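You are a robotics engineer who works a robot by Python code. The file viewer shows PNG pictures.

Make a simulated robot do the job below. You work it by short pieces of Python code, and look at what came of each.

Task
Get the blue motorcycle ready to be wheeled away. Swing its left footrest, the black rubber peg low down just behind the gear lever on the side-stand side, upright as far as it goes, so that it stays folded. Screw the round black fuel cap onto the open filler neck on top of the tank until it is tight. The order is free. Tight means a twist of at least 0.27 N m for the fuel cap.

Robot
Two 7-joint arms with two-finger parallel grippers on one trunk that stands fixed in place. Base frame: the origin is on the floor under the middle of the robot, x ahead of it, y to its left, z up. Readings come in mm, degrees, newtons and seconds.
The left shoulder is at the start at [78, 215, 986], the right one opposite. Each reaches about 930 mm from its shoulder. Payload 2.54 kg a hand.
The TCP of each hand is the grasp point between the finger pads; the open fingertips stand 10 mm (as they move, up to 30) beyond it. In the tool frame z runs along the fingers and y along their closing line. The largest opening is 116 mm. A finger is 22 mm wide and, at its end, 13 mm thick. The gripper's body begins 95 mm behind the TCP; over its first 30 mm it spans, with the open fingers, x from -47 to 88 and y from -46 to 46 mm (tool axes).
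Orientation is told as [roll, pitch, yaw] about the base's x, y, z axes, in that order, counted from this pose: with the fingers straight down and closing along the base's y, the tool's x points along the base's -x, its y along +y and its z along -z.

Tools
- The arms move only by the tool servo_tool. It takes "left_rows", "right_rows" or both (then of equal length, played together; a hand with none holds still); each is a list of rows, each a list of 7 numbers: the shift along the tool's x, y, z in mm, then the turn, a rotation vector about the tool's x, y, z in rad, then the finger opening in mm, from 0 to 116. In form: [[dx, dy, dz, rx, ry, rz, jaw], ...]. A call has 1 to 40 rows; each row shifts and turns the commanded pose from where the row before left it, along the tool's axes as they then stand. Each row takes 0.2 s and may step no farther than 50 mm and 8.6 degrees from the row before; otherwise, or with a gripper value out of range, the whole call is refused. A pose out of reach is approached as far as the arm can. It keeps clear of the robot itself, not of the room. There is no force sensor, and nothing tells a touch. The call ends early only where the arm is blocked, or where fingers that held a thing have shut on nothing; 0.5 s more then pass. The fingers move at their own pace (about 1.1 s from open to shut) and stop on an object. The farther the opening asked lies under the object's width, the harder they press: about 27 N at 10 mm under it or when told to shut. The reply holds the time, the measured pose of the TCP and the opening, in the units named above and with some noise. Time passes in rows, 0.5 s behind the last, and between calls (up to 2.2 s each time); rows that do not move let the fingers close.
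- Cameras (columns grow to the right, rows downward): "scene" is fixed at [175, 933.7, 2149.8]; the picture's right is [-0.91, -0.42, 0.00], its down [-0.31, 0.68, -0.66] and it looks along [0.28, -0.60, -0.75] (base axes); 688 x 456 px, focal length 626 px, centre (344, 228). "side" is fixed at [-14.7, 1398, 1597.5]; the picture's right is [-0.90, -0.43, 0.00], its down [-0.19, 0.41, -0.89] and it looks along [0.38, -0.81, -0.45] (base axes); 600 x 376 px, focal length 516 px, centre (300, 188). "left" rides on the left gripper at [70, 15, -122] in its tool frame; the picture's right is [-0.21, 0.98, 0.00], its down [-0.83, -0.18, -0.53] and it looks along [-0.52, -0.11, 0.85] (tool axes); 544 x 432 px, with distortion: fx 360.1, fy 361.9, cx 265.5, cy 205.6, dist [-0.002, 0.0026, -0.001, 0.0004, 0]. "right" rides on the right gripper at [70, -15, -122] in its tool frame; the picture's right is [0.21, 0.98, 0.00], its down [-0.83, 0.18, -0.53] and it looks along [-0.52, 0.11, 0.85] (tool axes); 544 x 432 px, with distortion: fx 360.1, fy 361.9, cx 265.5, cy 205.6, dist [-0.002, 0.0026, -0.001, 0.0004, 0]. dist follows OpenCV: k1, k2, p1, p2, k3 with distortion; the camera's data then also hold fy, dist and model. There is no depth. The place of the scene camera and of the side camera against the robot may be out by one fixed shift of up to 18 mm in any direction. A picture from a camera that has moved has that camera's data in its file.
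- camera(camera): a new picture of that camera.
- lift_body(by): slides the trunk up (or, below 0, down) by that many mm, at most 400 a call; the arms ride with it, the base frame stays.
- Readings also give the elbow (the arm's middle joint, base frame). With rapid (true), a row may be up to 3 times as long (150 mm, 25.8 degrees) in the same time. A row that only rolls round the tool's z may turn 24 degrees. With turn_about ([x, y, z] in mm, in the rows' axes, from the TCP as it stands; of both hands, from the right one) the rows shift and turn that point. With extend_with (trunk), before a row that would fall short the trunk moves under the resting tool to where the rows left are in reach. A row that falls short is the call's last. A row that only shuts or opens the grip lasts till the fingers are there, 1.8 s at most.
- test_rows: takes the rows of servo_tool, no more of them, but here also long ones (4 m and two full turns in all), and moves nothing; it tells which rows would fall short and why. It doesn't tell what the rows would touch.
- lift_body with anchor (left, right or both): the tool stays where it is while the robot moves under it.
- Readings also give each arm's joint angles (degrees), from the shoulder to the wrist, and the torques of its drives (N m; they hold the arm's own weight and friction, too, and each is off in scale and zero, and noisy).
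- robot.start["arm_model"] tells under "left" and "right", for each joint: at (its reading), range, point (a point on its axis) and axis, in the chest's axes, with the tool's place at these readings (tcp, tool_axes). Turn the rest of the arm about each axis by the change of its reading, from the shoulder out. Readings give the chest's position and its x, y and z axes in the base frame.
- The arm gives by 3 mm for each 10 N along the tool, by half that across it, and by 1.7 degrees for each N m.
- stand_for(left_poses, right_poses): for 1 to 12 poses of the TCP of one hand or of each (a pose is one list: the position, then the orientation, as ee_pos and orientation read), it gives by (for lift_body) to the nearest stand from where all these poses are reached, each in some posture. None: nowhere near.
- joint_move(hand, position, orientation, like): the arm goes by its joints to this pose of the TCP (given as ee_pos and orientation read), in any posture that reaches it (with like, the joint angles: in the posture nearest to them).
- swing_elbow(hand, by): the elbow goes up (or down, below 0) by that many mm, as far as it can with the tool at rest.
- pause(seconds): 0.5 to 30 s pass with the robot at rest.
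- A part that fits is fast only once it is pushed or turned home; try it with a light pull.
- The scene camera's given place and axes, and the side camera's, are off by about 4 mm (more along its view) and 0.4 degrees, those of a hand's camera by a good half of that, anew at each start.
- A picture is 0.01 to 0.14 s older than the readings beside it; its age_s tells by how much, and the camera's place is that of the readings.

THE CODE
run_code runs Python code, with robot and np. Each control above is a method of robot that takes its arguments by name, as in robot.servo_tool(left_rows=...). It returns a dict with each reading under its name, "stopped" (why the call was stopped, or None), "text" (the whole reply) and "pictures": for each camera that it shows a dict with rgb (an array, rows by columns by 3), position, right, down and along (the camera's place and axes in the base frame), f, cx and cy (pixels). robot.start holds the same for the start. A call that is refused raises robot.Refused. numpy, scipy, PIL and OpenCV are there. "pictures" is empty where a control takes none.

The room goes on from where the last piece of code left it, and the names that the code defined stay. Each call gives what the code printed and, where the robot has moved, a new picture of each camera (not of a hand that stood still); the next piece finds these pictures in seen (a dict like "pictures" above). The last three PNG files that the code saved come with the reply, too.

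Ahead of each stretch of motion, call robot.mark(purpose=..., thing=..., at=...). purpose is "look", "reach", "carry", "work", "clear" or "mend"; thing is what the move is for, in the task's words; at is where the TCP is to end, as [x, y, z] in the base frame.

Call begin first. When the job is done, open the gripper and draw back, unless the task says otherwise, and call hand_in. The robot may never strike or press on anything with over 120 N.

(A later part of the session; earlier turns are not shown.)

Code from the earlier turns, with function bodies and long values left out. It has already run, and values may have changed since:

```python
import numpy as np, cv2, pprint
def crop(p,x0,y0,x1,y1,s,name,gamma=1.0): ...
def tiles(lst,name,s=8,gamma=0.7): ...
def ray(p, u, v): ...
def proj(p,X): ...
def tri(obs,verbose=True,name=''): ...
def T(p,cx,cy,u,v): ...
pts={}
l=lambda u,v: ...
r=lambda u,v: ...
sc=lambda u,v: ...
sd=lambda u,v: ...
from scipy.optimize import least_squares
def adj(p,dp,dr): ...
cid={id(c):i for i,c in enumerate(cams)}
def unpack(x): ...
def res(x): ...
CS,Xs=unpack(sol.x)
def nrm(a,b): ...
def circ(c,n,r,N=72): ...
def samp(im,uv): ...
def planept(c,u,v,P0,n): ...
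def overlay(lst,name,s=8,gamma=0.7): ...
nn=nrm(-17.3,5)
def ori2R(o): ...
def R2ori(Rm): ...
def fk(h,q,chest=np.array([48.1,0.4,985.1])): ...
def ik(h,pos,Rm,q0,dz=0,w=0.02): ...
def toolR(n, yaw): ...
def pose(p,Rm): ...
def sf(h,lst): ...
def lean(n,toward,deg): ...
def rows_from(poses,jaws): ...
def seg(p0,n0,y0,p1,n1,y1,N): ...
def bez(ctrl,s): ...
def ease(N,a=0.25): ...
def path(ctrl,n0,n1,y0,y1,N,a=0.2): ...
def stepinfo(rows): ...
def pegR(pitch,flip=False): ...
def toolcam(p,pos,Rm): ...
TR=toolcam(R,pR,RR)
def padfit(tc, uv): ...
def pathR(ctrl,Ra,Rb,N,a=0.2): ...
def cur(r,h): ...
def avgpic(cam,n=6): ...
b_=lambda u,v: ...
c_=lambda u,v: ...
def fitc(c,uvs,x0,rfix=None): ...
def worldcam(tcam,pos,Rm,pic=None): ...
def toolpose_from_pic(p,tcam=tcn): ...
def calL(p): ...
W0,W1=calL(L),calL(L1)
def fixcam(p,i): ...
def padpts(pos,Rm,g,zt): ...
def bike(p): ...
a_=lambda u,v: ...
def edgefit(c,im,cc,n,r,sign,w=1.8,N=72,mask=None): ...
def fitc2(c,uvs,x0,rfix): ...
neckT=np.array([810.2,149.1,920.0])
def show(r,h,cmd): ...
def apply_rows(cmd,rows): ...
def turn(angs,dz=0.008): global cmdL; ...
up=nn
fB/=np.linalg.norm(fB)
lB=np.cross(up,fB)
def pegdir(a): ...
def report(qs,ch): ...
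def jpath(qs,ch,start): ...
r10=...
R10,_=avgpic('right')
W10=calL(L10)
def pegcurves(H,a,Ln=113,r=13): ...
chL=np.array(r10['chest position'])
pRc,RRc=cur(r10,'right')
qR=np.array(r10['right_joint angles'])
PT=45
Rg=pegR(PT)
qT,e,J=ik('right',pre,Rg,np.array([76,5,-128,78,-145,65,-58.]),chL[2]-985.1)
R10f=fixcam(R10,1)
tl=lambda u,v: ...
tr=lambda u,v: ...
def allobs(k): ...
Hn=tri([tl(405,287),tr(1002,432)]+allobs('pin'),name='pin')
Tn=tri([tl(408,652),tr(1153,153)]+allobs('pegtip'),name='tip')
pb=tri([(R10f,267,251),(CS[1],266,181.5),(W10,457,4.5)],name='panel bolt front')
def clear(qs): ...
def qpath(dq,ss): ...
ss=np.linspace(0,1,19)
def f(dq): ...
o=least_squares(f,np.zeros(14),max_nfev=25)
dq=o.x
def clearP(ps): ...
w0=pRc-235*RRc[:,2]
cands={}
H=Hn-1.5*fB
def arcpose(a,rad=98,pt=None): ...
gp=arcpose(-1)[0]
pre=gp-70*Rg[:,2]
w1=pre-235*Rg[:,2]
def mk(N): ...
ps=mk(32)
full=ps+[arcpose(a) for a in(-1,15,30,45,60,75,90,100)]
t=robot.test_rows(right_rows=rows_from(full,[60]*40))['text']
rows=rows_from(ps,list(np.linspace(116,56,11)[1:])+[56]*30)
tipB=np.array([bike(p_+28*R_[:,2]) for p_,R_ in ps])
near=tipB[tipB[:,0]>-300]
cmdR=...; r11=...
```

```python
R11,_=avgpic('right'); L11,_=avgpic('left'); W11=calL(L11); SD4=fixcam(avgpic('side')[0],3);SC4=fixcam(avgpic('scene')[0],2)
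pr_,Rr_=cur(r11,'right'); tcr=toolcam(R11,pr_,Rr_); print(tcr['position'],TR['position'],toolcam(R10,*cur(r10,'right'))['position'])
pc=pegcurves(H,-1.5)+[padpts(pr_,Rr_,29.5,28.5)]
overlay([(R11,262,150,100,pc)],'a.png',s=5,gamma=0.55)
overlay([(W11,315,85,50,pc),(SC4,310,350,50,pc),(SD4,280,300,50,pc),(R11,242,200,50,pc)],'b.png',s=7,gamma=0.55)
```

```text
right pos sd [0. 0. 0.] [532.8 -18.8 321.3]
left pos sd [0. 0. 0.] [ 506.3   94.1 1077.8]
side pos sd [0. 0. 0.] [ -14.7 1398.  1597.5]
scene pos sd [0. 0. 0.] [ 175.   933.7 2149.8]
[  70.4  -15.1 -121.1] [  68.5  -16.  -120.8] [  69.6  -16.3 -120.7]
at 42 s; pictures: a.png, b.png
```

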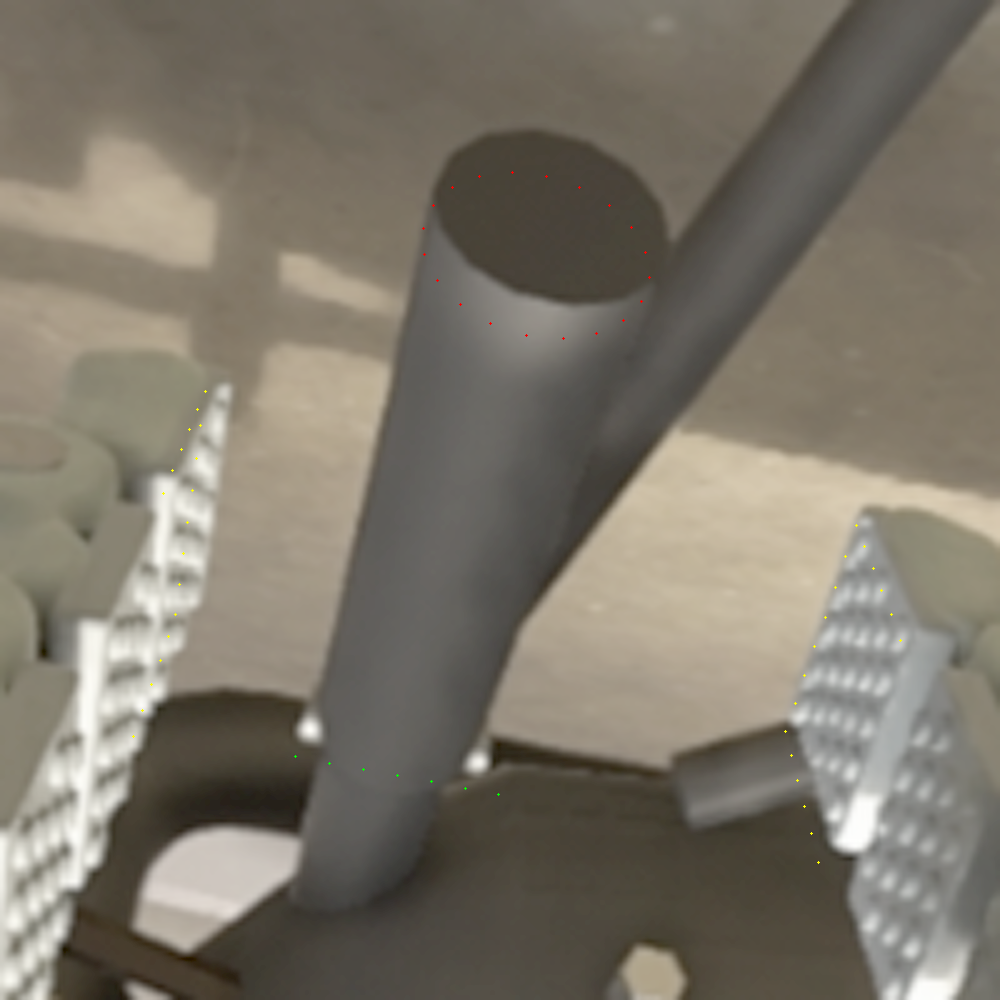

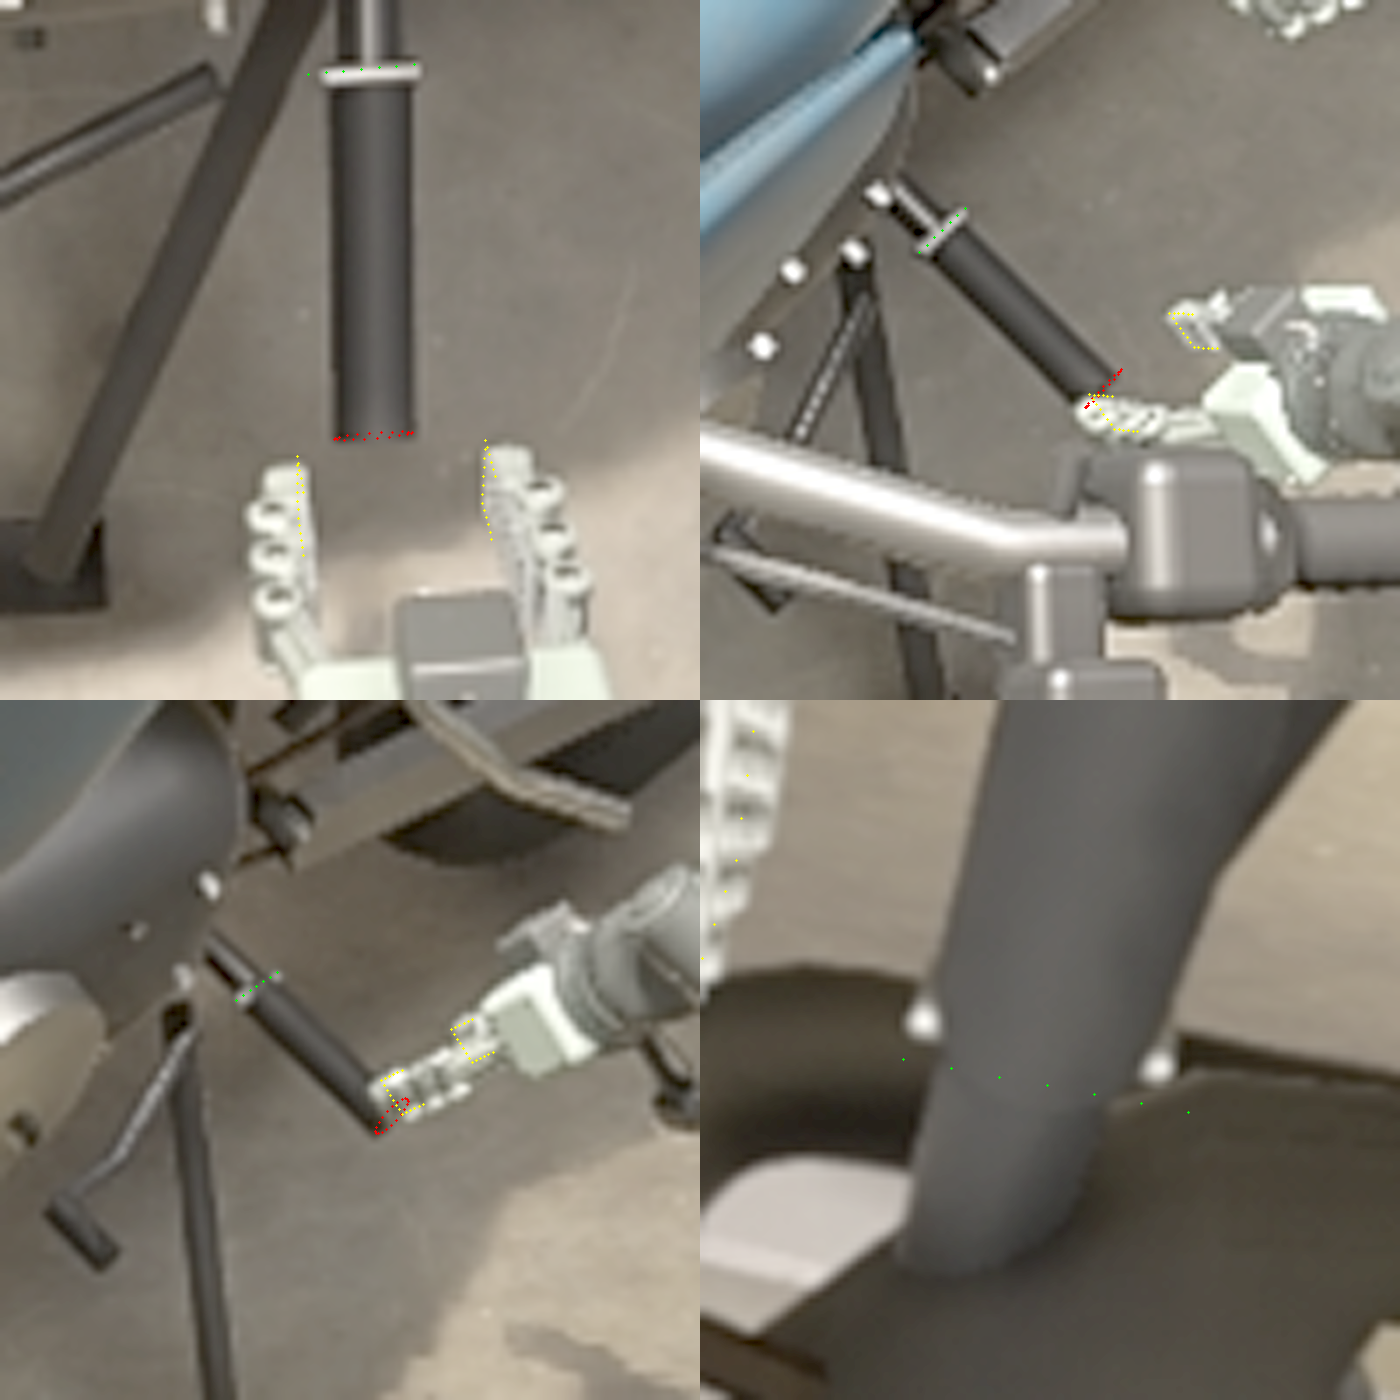

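```python
ra=lambda u,v:(162+u/5-2.7,50+v/5)
Hc=planept(R11,*ra(395,740),neckT+140*lB,lB); Tc=planept(R11,*ra(551,217),neckT+253*lB,lB)
print(bike(Hc),bike(Tc),Hc,Tc)
for nm,(u,v),o in(('b1',(291,247),(CS[0],200+297/6,130+487/6)),('b2',(287,347),(CS[0],200+293/6,130+523/6))):
    print(bike(tri([(R11,u-2.7,v),o],name=nm)))
print('pivot',bike(planept(R11,160,277,neckT+100*lB,lB)))
print('case edge', [bike(planept(W10,*tl(u,v)[1:],neckT-580*nn,nn)) for u,v in((400,150),(330,195),(460,60),(585,152))])
H=Hc.copy(); H+=fB*((Tc-Hc)@fB)*0.5
a0=np.degrees(np.arctan2((Tc-Hc)@up,(Tc-Hc)@lB)); print(a0)
cmdR=(cmdR[0]+cmdR[1]@np.array([0,0.2,1.5]),cmdR[1])
gp,_=arcpose(a0,97)
ps=[cmdR]+pathR([cmdR[0],gp],cmdR[1],Rg,6,0.3)
arc=[arcpose(a0+(90-a0)*s,97) for s in ease(16,0.2)]
print(robot.test_rows(right_rows=rows_from(ps+arc,[40]*40))['text'])
```

```text
[-225.3  140.  -659.2] [-222.2  253.  -661.7] [816.5 -86.8 249.7] [714.5 -54.9 212.6]
b1 [842.3 -39.6 280.7] [2.4, 2.4]
[-172.9  118.9 -633.5]
b2 [814.6 -31.1 357.6] [1.7, 1.7]
[-172.3  122.8 -551.4]
pivot [-276.5  100.  -595.7]
case edge [array([-218.3,  112. , -580. ]), array([-197.4,  122. , -580. ]), array([-236.3,   90.1, -580. ]), array([-271.7,  117.3, -580. ])]
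-1.242644284433124
every row is in reach
at 42 s; pictures: scene, side
```

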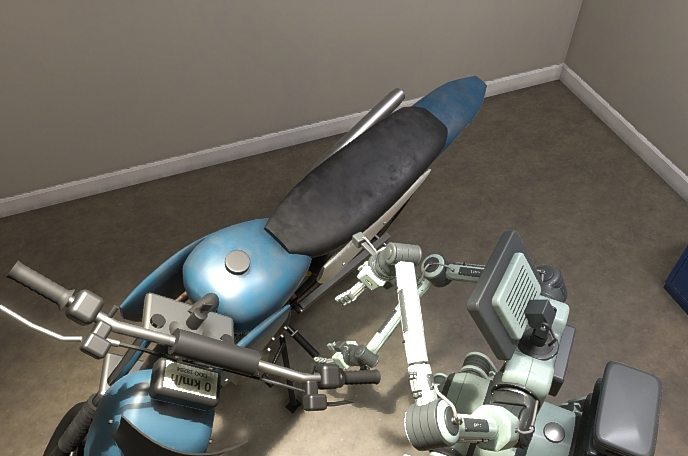

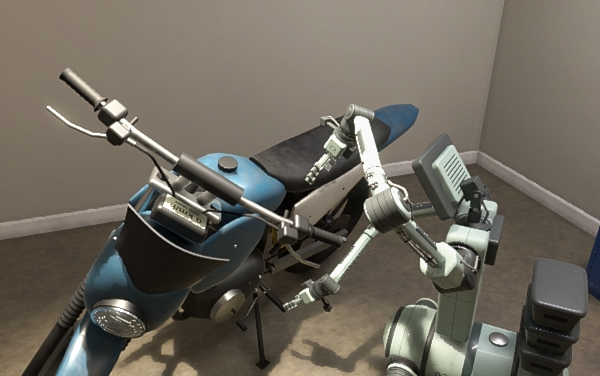

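```python
H=Hc.copy()
def arcpose(a,rad=97,pt=None):
    Rk=pegR(PT if pt is None else pt); return H+rad*pegdir(a)+fB*2.5*np.cos(np.radians(a))-19*Rk[:,2],Rk
gp,_=arcpose(a0)
robot.mark(purpose='reach',thing='left footrest',at=[float(v) for v in gp])
ps=[cmdR]+pathR([cmdR[0],gp],cmdR[1],Rg,6,0.3)
rows=rows_from(ps,[56,56,52,48,44,40])+[[0,0,0,0,0,0,20]]
r12=robot.servo_tool(right_rows=rows); cmdR=ps[-1]; show(r12,'right',cmdR)
def views(r,a):
    Rk,_=avgpic('right'); Wk=calL(avgpic('left')[0]); sd=fixcam(avgpic('side')[0],3);sc_=fixcam(avgpic('scene')[0],2)
    pc=pegcurves(H,a)
    overlay([(Rk,262,205,125,pc)],'a.png',s=4,gamma=0.55)
    overlay([(Wk,315,65,50,pc),(sc_,305,335,50,pc),(sd,275,290,50,pc),(sd,275,290,50,[])],'b.png',s=6,gamma=0.55)
    return Rk,Wk,sc_,sd
V12=views(r12,a0)
```

```text
t 43.5 stopped None gap 28.2 pos [714.7 -54.1 230.8] 
  err tool [ 1.6  1.5 -0.9] rot [-0.2 -0.2  0.2] 
  q [62.7, 4.3, -114.7, 51.6, -155.3, 52.9, -71.6] 
  tau [17.31, 0.11, 4.45, -2.29, -0.51, 1.55, -0.06] [47.5, -0.6, 770.8]
right pos sd [0. 0. 0.] [579.4 -33.  266.8]
left pos sd [0. 0. 0.] [ 506.4   94.  1077.9]
side pos sd [0. 0. 0.] [ -14.7 1398.  1597.5]
scene pos sd [0. 0. 0.] [ 175.   933.7 2149.8]
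at 44 s; pictures: scene, right, side, a.png, b.png
```

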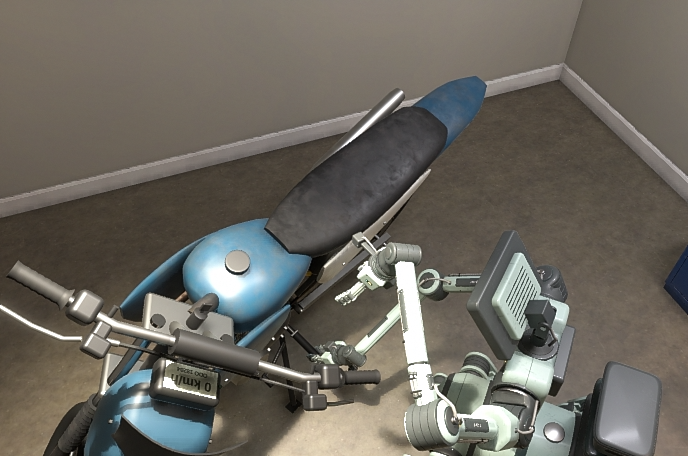

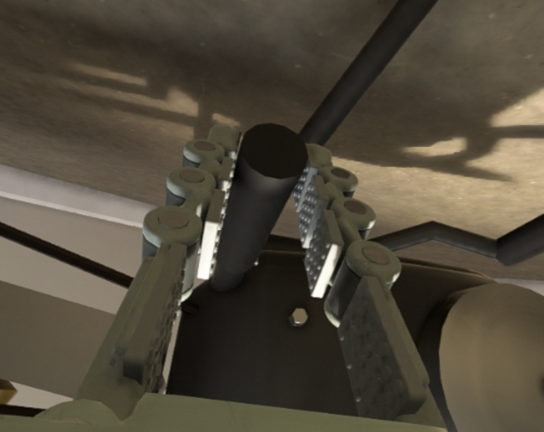

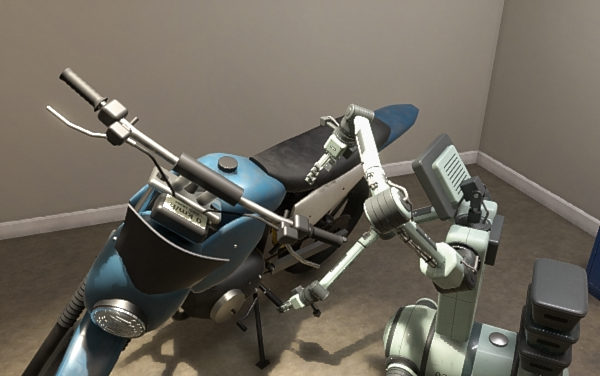

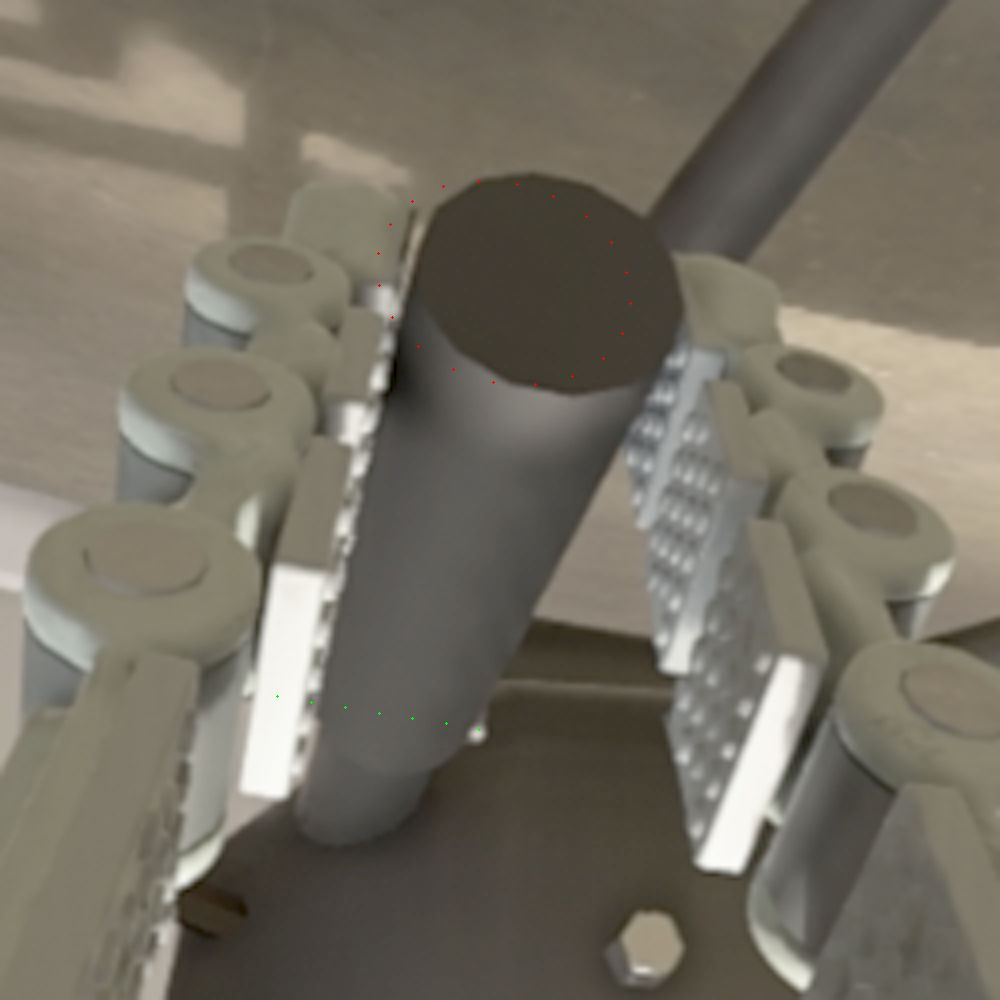

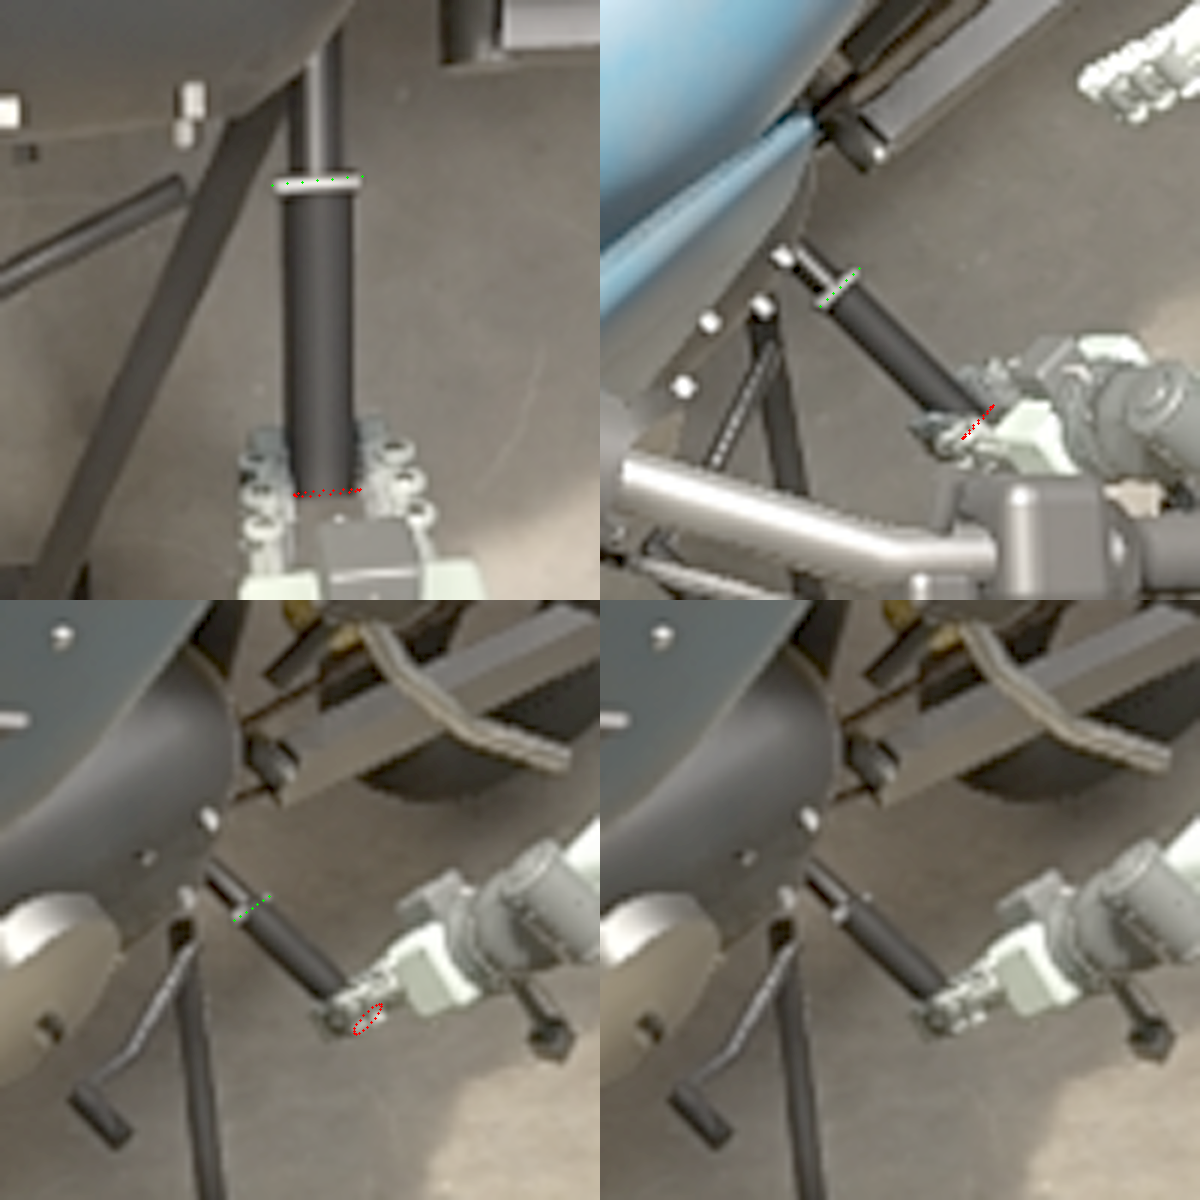

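```python
H=Hc+2.0*fB
robot.mark(purpose='work',thing='left footrest',at=[float(v) for v in arcpose(90)[0]])
ps=[cmdR]+[arcpose(a0+(78-a0)*s) for s in ease(14,0.2)]
rows=rows_from(ps,[23]*40); t=robot.test_rows(right_rows=rows)['text'];print(t,stepinfo(rows))
if t.startswith('every'):
    r13=robot.servo_tool(right_rows=rows); cmdR=ps[-1]; show(r13,'right',cmdR)
    V13=views(r13,78)
```

```text
every row is in reach (14, np.float64(11.958477260492556), np.float64(6.515556152858037e-15))
t 46.7 stopped None gap 28.2 pos [750.6 -64.1 341.8] 
  err tool [ 9.3  1.5 -1.6] rot [ 0.4  1.7 -0.1] 
  q [74.7, 10.4, -110.8, 63.0, -143.8, 58.6, -82.1] 
  tau [31.99, 2.38, 10.62, -6.56, -4.43, 0.28, -0.02] [48.4, -0.2, 770.8]
right pos sd [0. 0. 0.] [618.5 -44.1 381.4]
left pos sd [0. 0. 0.] [ 506.2   95.1 1077.8]
side pos sd [0. 0. 0.] [ -14.7 1398.  1597.5]
scene pos sd [0. 0. 0.] [ 175.   933.7 2149.8]
at 47 s; pictures: scene, right, side, a.png, b.png
```

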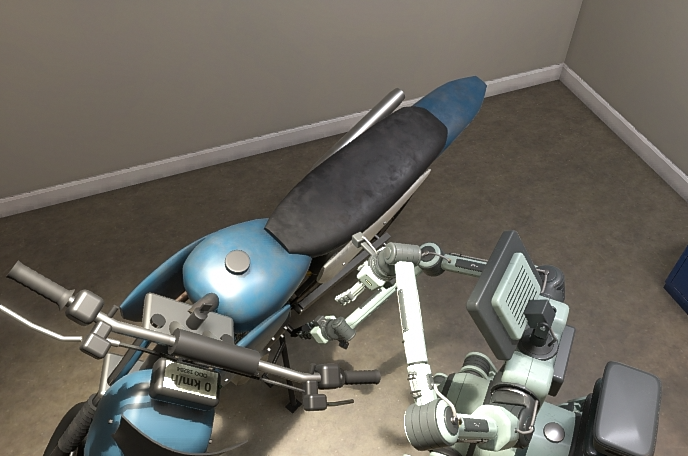

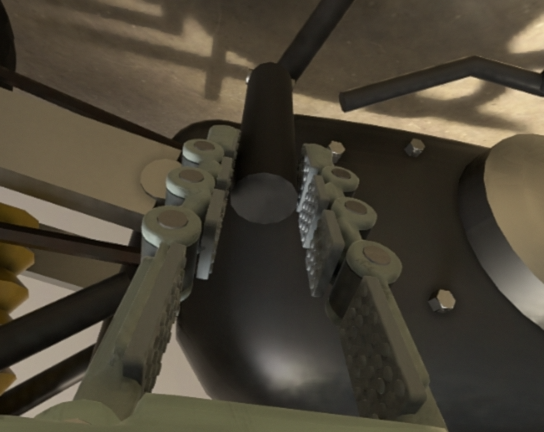

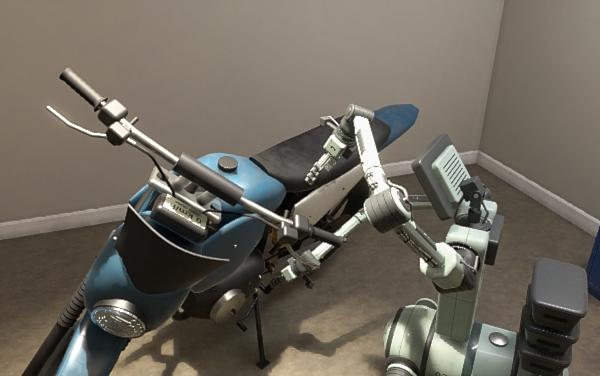

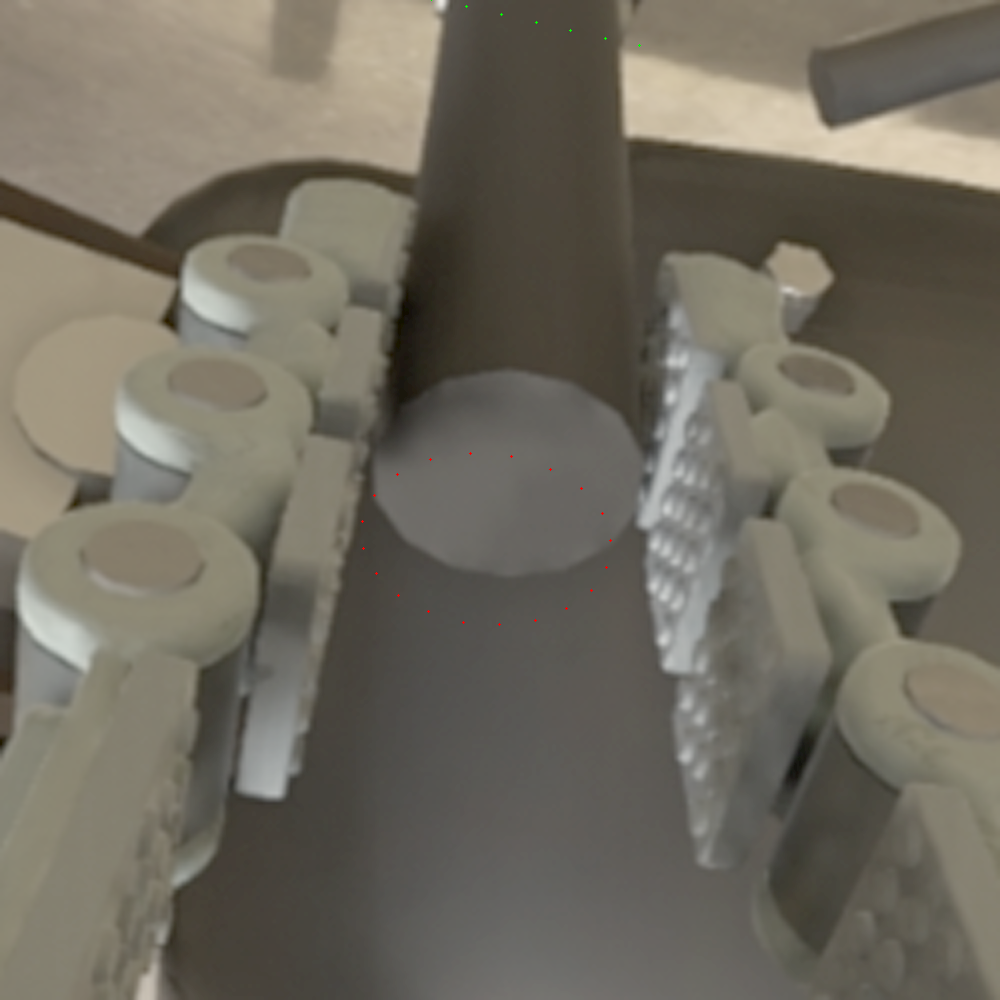

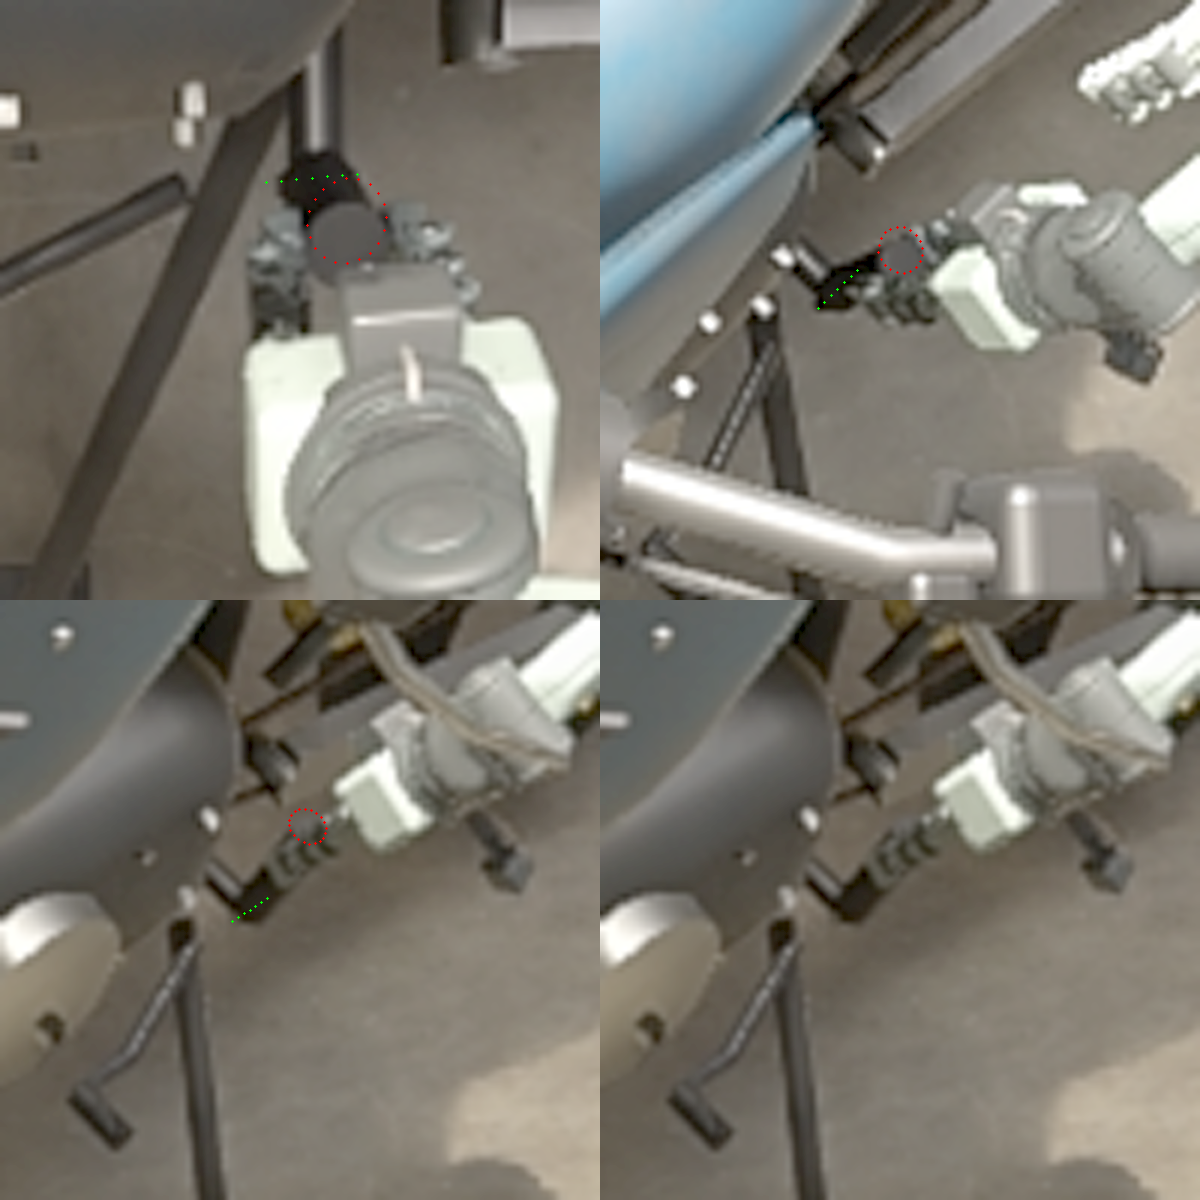

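```python
def pegang(r):
    p,Rm=cur(r,'right'); d=p+19*Rm[:,2]-H; return round(float(np.degrees(np.arctan2(d@up,d@lB))),1),round(float(np.hypot(d@up,d@lB)),1)
print(pegang(r12),pegang(r13))
ps=[cmdR]+[arcpose(a) for a in (81,85,89,92)]
rows=rows_from(ps,[23]*40); t=robot.test_rows(right_rows=rows)['text'];print(t)
if t.startswith('every'):
    r14=robot.servo_tool(right_rows=rows); cmdR=ps[-1]; show(r14,'right',cmdR); print(pegang(r14))
    V14=views(r14,pegang(r14)[0])
```

```text
(-1.2, 98.8) (72.1, 96.5)
every row is in reach
t 47.9 stopped stopped in row 4 (right hand): the held thing left the tool; the commanded pose is now the measured one gap 23.2 pos [779.  -75.  359.8] 
  err tool [-2.9 -0.7 -1.8] rot [-0.   0.2 -0. ] 
  q [75.5, 9.5, -110.1, 58.1, -142.6, 55.8, -85.3] 
  tau [19.91, -0.71, 6.23, -1.48, -0.97, 0.24, 0.07] [47.9, -0.2, 771.0]
(92.9, 100.0)
right pos sd [0. 0. 0.] [644.1 -52.4 395.5]
left pos sd [0. 0. 0.] [ 505.5   94.2 1078.3]
side pos sd [0. 0. 0.] [ -14.7 1398.  1597.5]
scene pos sd [0. 0. 0.] [ 175.   933.7 2149.8]
at 48 s; pictures: scene, right, side, a.png, b.png
```

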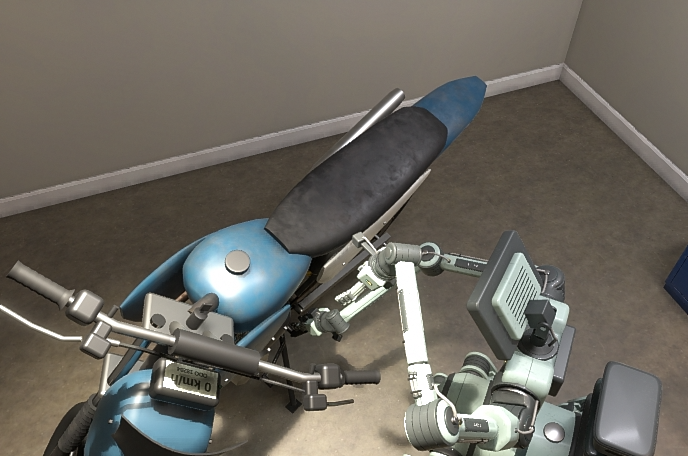

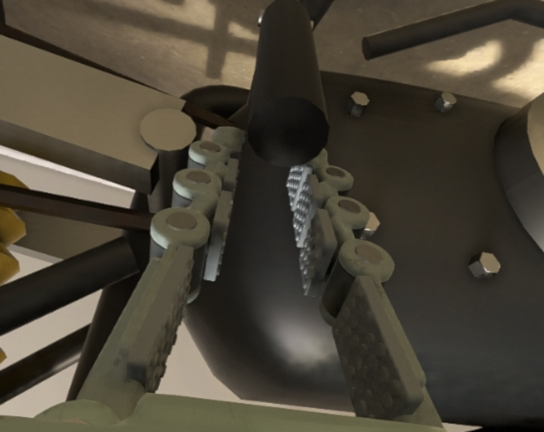

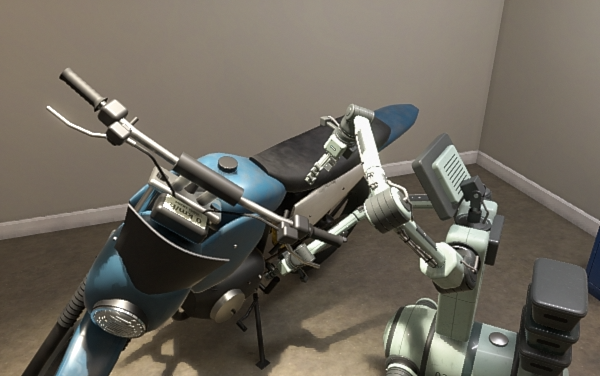

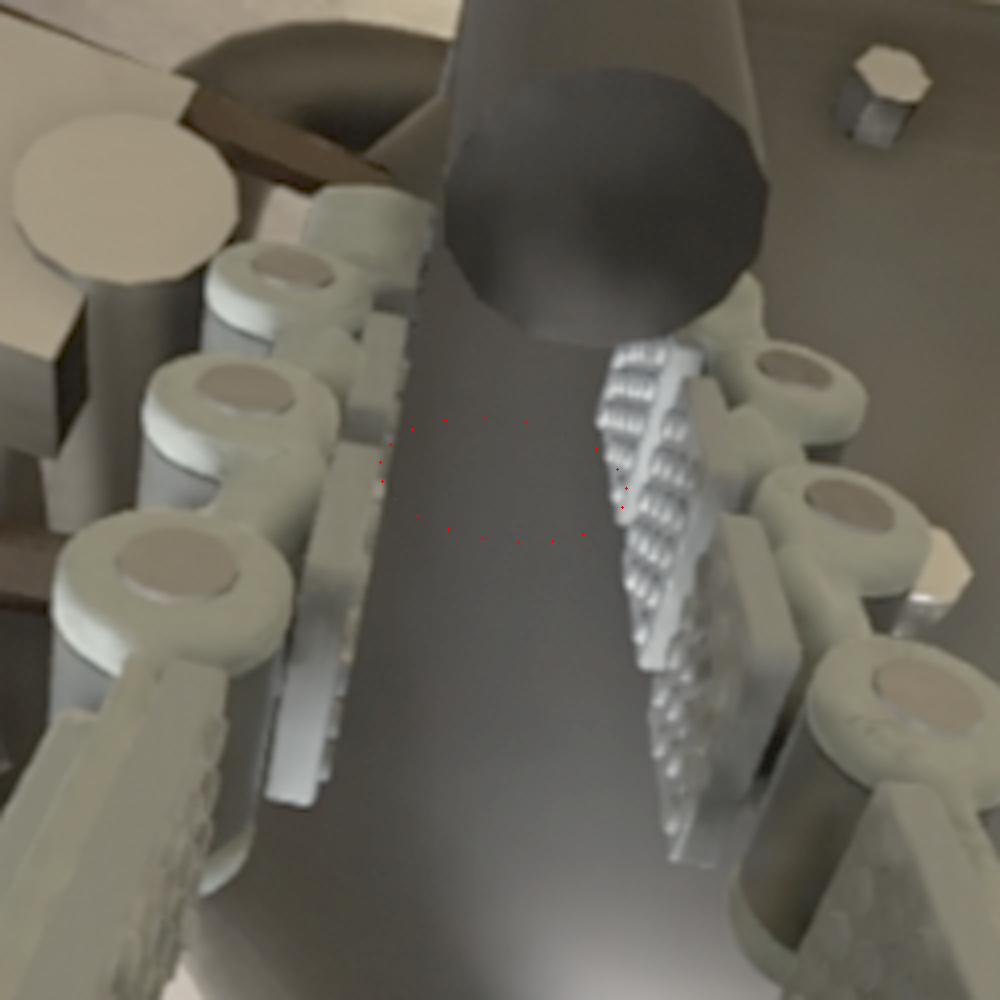

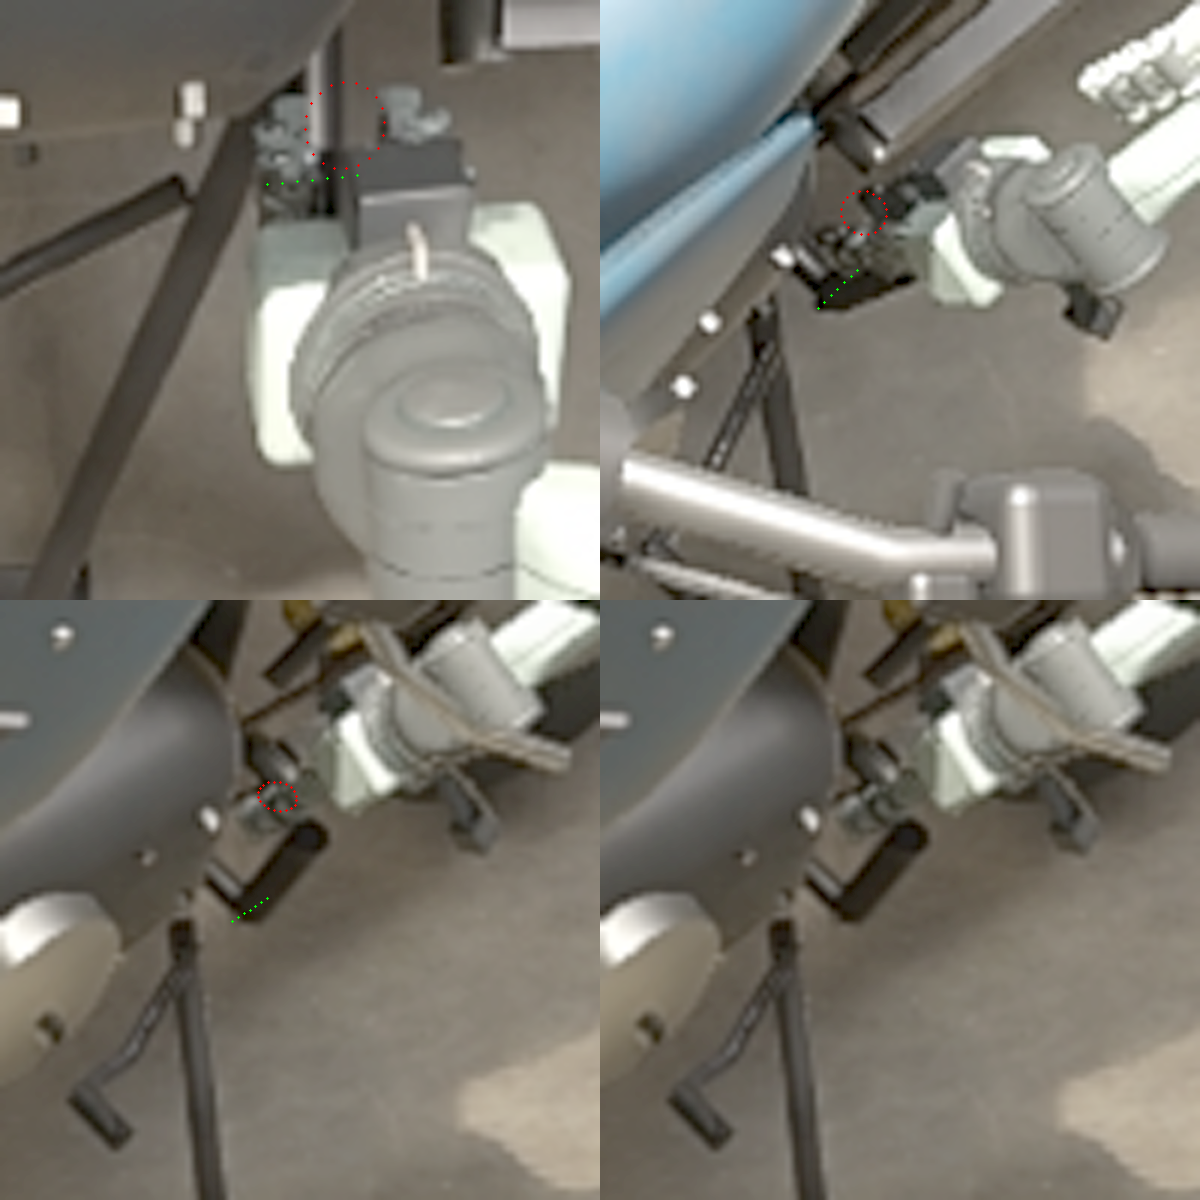

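```python
def tipang(c,u,v):
    out=[]
    for a in np.arange(-5,110,0.1):
        for df in np.arange(-4,4.1,1):
            out.append((np.linalg.norm(proj(c,H+113*pegdir(a)+df*fB)[0]-[u,v]),a,df))
    return np.array(min(out))
va=lambda u,v:(137+u/4-2.7,80+v/4)
print('r12',tipang(V12[0],*va(548,283)))
print('r13',tipang(V13[0],*va(508,473)))
print('r14',tipang(V14[0],*va(606,207)))
print('r13 left',tipang(V13[1],265+347/6,15+243/6))
print('r14 side',tipang(V14[3],225+308/6,240+238/6))
overlay([(V13[3],275,285,25,pegcurves(H,72)),(V14[3],275,285,25,pegcurves(H,72)),(V13[2],302,330,25,pegcurves(H,72)),(V14[2],302,330,25,pegcurves(H,72))],'a.png',s=11,gamma=0.5)
crop(V14[0],200,0,400,180,5,'b.png',0.5)
def wrench(r,r0):
    p,Rm,J,A=fk('right',r['right_joint angles'],np.array(r['chest position'])); c=p+19*Rm[:,2]
    Jv=np.cross(A,c-J); dt=np.array(r['right_joint torques'])-np.array(r0['right_joint torques']); w=np.array([.3,.3,.5,.5,2,2,2])
    F=np.linalg.lstsq(Jv*w[:,None]/1000,dt*w,rcond=None)[0]; return np.array([F@fB,F@lB,F@up]), dt-Jv@F/1000
print(wrench(r13,r14))
```

```text
r12 [ 0.5 -1.4  1. ]
r13 [ 0.3 72.9 -1. ]
r14 [ 0.9 73.2  0. ]
r13 left [ 0.  74.6  0. ]
r14 side [ 0.3 74.8  4. ]
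(array([  2.1, -15.2,   5.4]), array([-0.3,  0.5,  0.7, -0.1,  0. , -0. , -0.1]))
at 48 s; pictures: a.png, b.png
```

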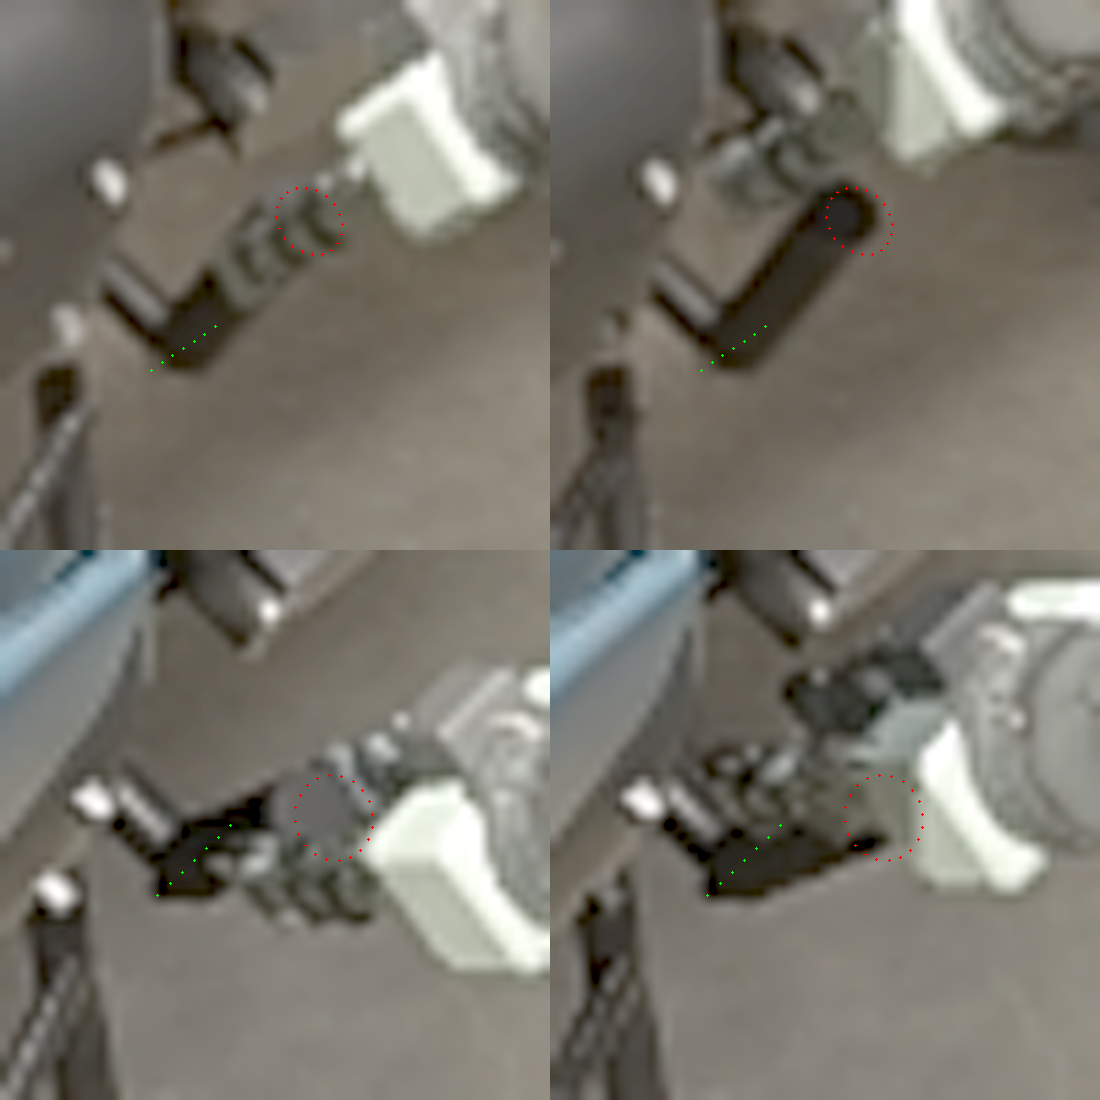

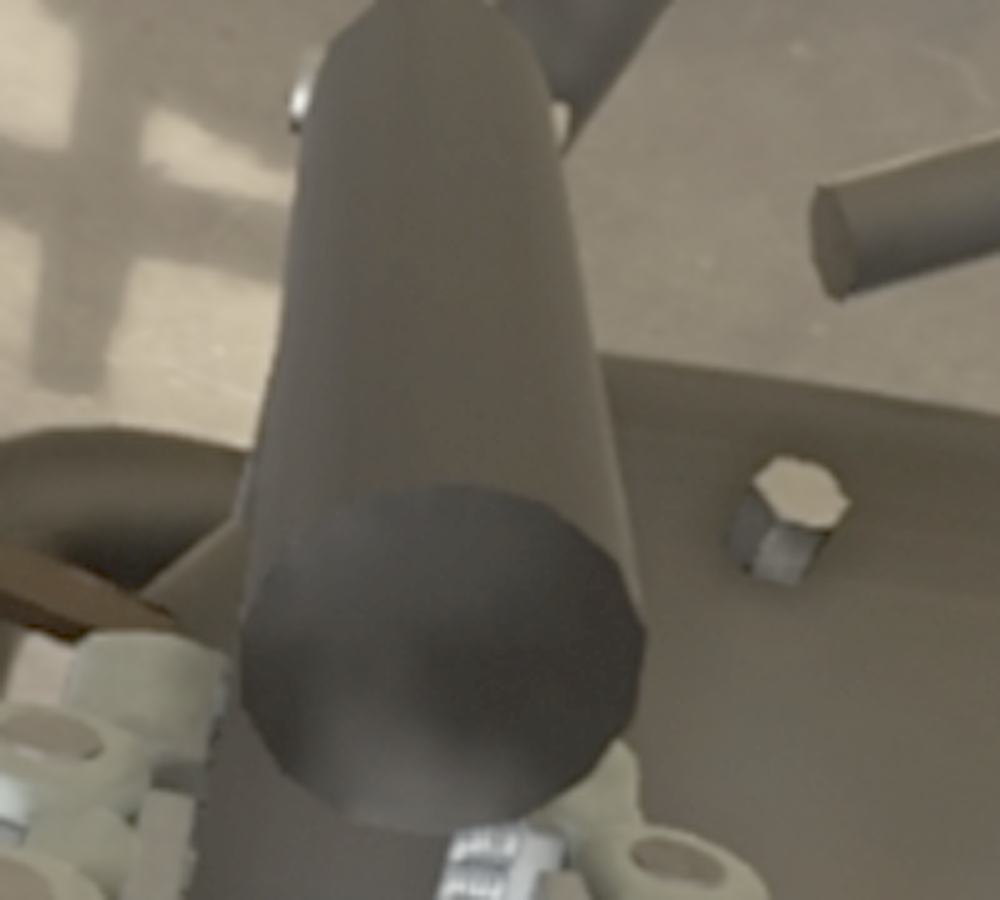

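```python
cmdR=cur(r14,'right'); AP=73.2
nout=pegdir(AP-90); con=H+92*pegdir(AP)+14*nout
tc_=con-Rg@np.array([-11,0,30.])
print('contact tcp in tool',cmdR[1].T@(tc_-cmdR[0]),'peg tip in tool',cmdR[1].T@(H+113*pegdir(AP)-cmdR[0]))
st=tc_+7*nout
psA=[cmdR]+pathR([cmdR[0],cmdR[0]-58*Rg[:,2]-4*Rg[:,0],st-58*Rg[:,2]+8*Rg[:,0],st],cmdR[1],Rg,9,0.15)
def pegclear(p_,R_):
    B=np.array([p_+R_@[x,0,z] for x in np.linspace(-12,12,9) for z in np.linspace(-40,30,36)])-H
    al=B@pegdir(AP); rd=np.linalg.norm(B-np.outer(al,pegdir(AP)),axis=1)
    return np.hypot(np.maximum(0,al-114),np.maximum(0,rd-14)).min()
print([round(pegclear(a[0]*(1-s)+b[0]*s,b[1]),1) for a,b in zip(psA[:-1],psA[1:]) for s in(0,.5)])
psB=[(tc_-d*nout,Rg) for d in(0,6,11,15,18)]
rowsAB=rows_from(psA+psB,[23,12]+[0]*30); print(stepinfo(rowsAB),robot.test_rows(right_rows=rowsAB)['text'])
```

```text
contact tcp in tool [ 58.5   0.9 -17.2] peg tip in tool [29.9  0.8 -5.5]
[np.float64(4.0), np.float64(4.0), np.float64(4.0), np.float64(1.7), np.float64(0.0), np.float64(0.0), np.float64(5.1), np.float64(8.4), np.float64(11.8), np.float64(13.0), np.float64(14.8), np.float64(13.6), np.float64(12.4), np.float64(8.3), np.float64(7.8), np.float64(7.7), np.float64(8.0), np.float64(7.0)]
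(14, np.float64(19.41077718205471), np.float64(0.027054399580305696)) every row is in reach
at 48 s; pictures: scene, side
```

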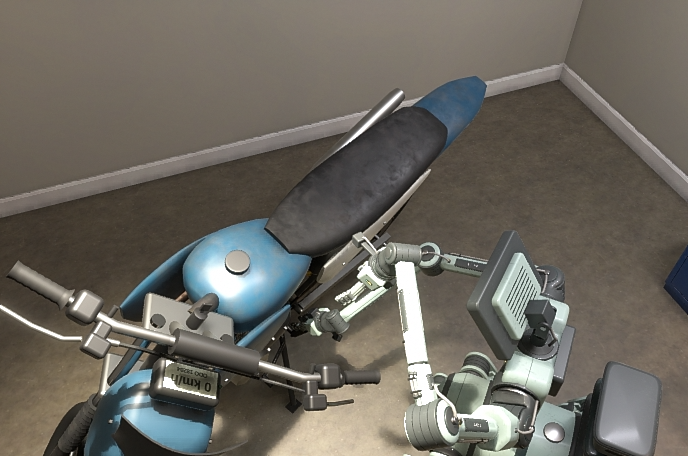

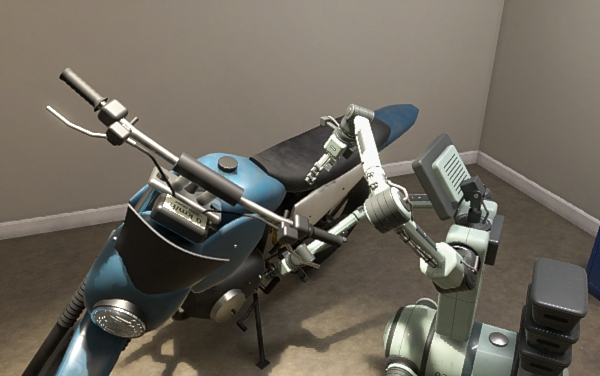

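```python
wp=[(0,0,-12),(0,0,-31),(3,0,-48),(15,0,-56),(34,0,-57),(54,0.5,-55),(65,1,-45),(67,1,-28)]
psA=[cmdR]+[(cmdR[0]+cmdR[1]@np.array(w,float),Rg) for w in wp]+[(st,Rg)]
cl=[round(float(pegclear(a[0]*(1-s)+b[0]*s,b[1])),1) for a,b in zip(psA[:-1],psA[1:]) for s in(0,.5)];print(cl)
rowsAB=rows_from(psA+psB,[23,23]+[0]*30); t=robot.test_rows(right_rows=rowsAB)['text'];print(t)
if t.startswith('every') and min(cl)>3:
    robot.mark(purpose='mend',thing='left footrest',at=[float(v) for v in tc_])
    r15=robot.servo_tool(right_rows=rowsAB); cmdR=psB[-1]; show(r15,'right',cmdR); print(wrench(r15,r14))
    print('beyond contact',-(np.array(r15['right_ee_pos'])-tc_)@nout)
    V15=views(r15,AP)
```

```text
[4.0, 4.0, 4.0, 4.1, 4.2, 6.0, 13.9, 16.8, 19.7, 18.5, 18.0, 17.1, 16.1, 11.7, 11.2, 9.8, 9.3, 7.6]
every row is in reach
t 50.8 stopped None gap 0.0 pos [731.8 -60.  332.7] 
  err tool [13.4  0.9 -1.6] rot [-0.   1.8 -0.1] 
  q [74.1, 11.0, -111.8, 66.4, -145.4, 60.1, -78.8] 
  tau [33.5, 3.31, 11.29, -8.69, -5.3, 0.34, -0.03] [48.3, -0.2, 770.7]
(array([  3.5, -20.5,   2.2]), array([-0.6,  0.3,  0.8, -0.3,  0. ,  0. , -0.1]))
beyond contact 4.502078554908443
right pos sd [0. 0. 0.] [598.1 -37.2 373.5]
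left pos sd [0. 0. 0.] [ 506.3   94.9 1078.5]
side pos sd [0. 0. 0.] [ -14.7 1398.  1597.5]
scene pos sd [0. 0. 0.] [ 175.   933.7 2149.8]
at 51 s; pictures: scene, right, side, a.png, b.png
```

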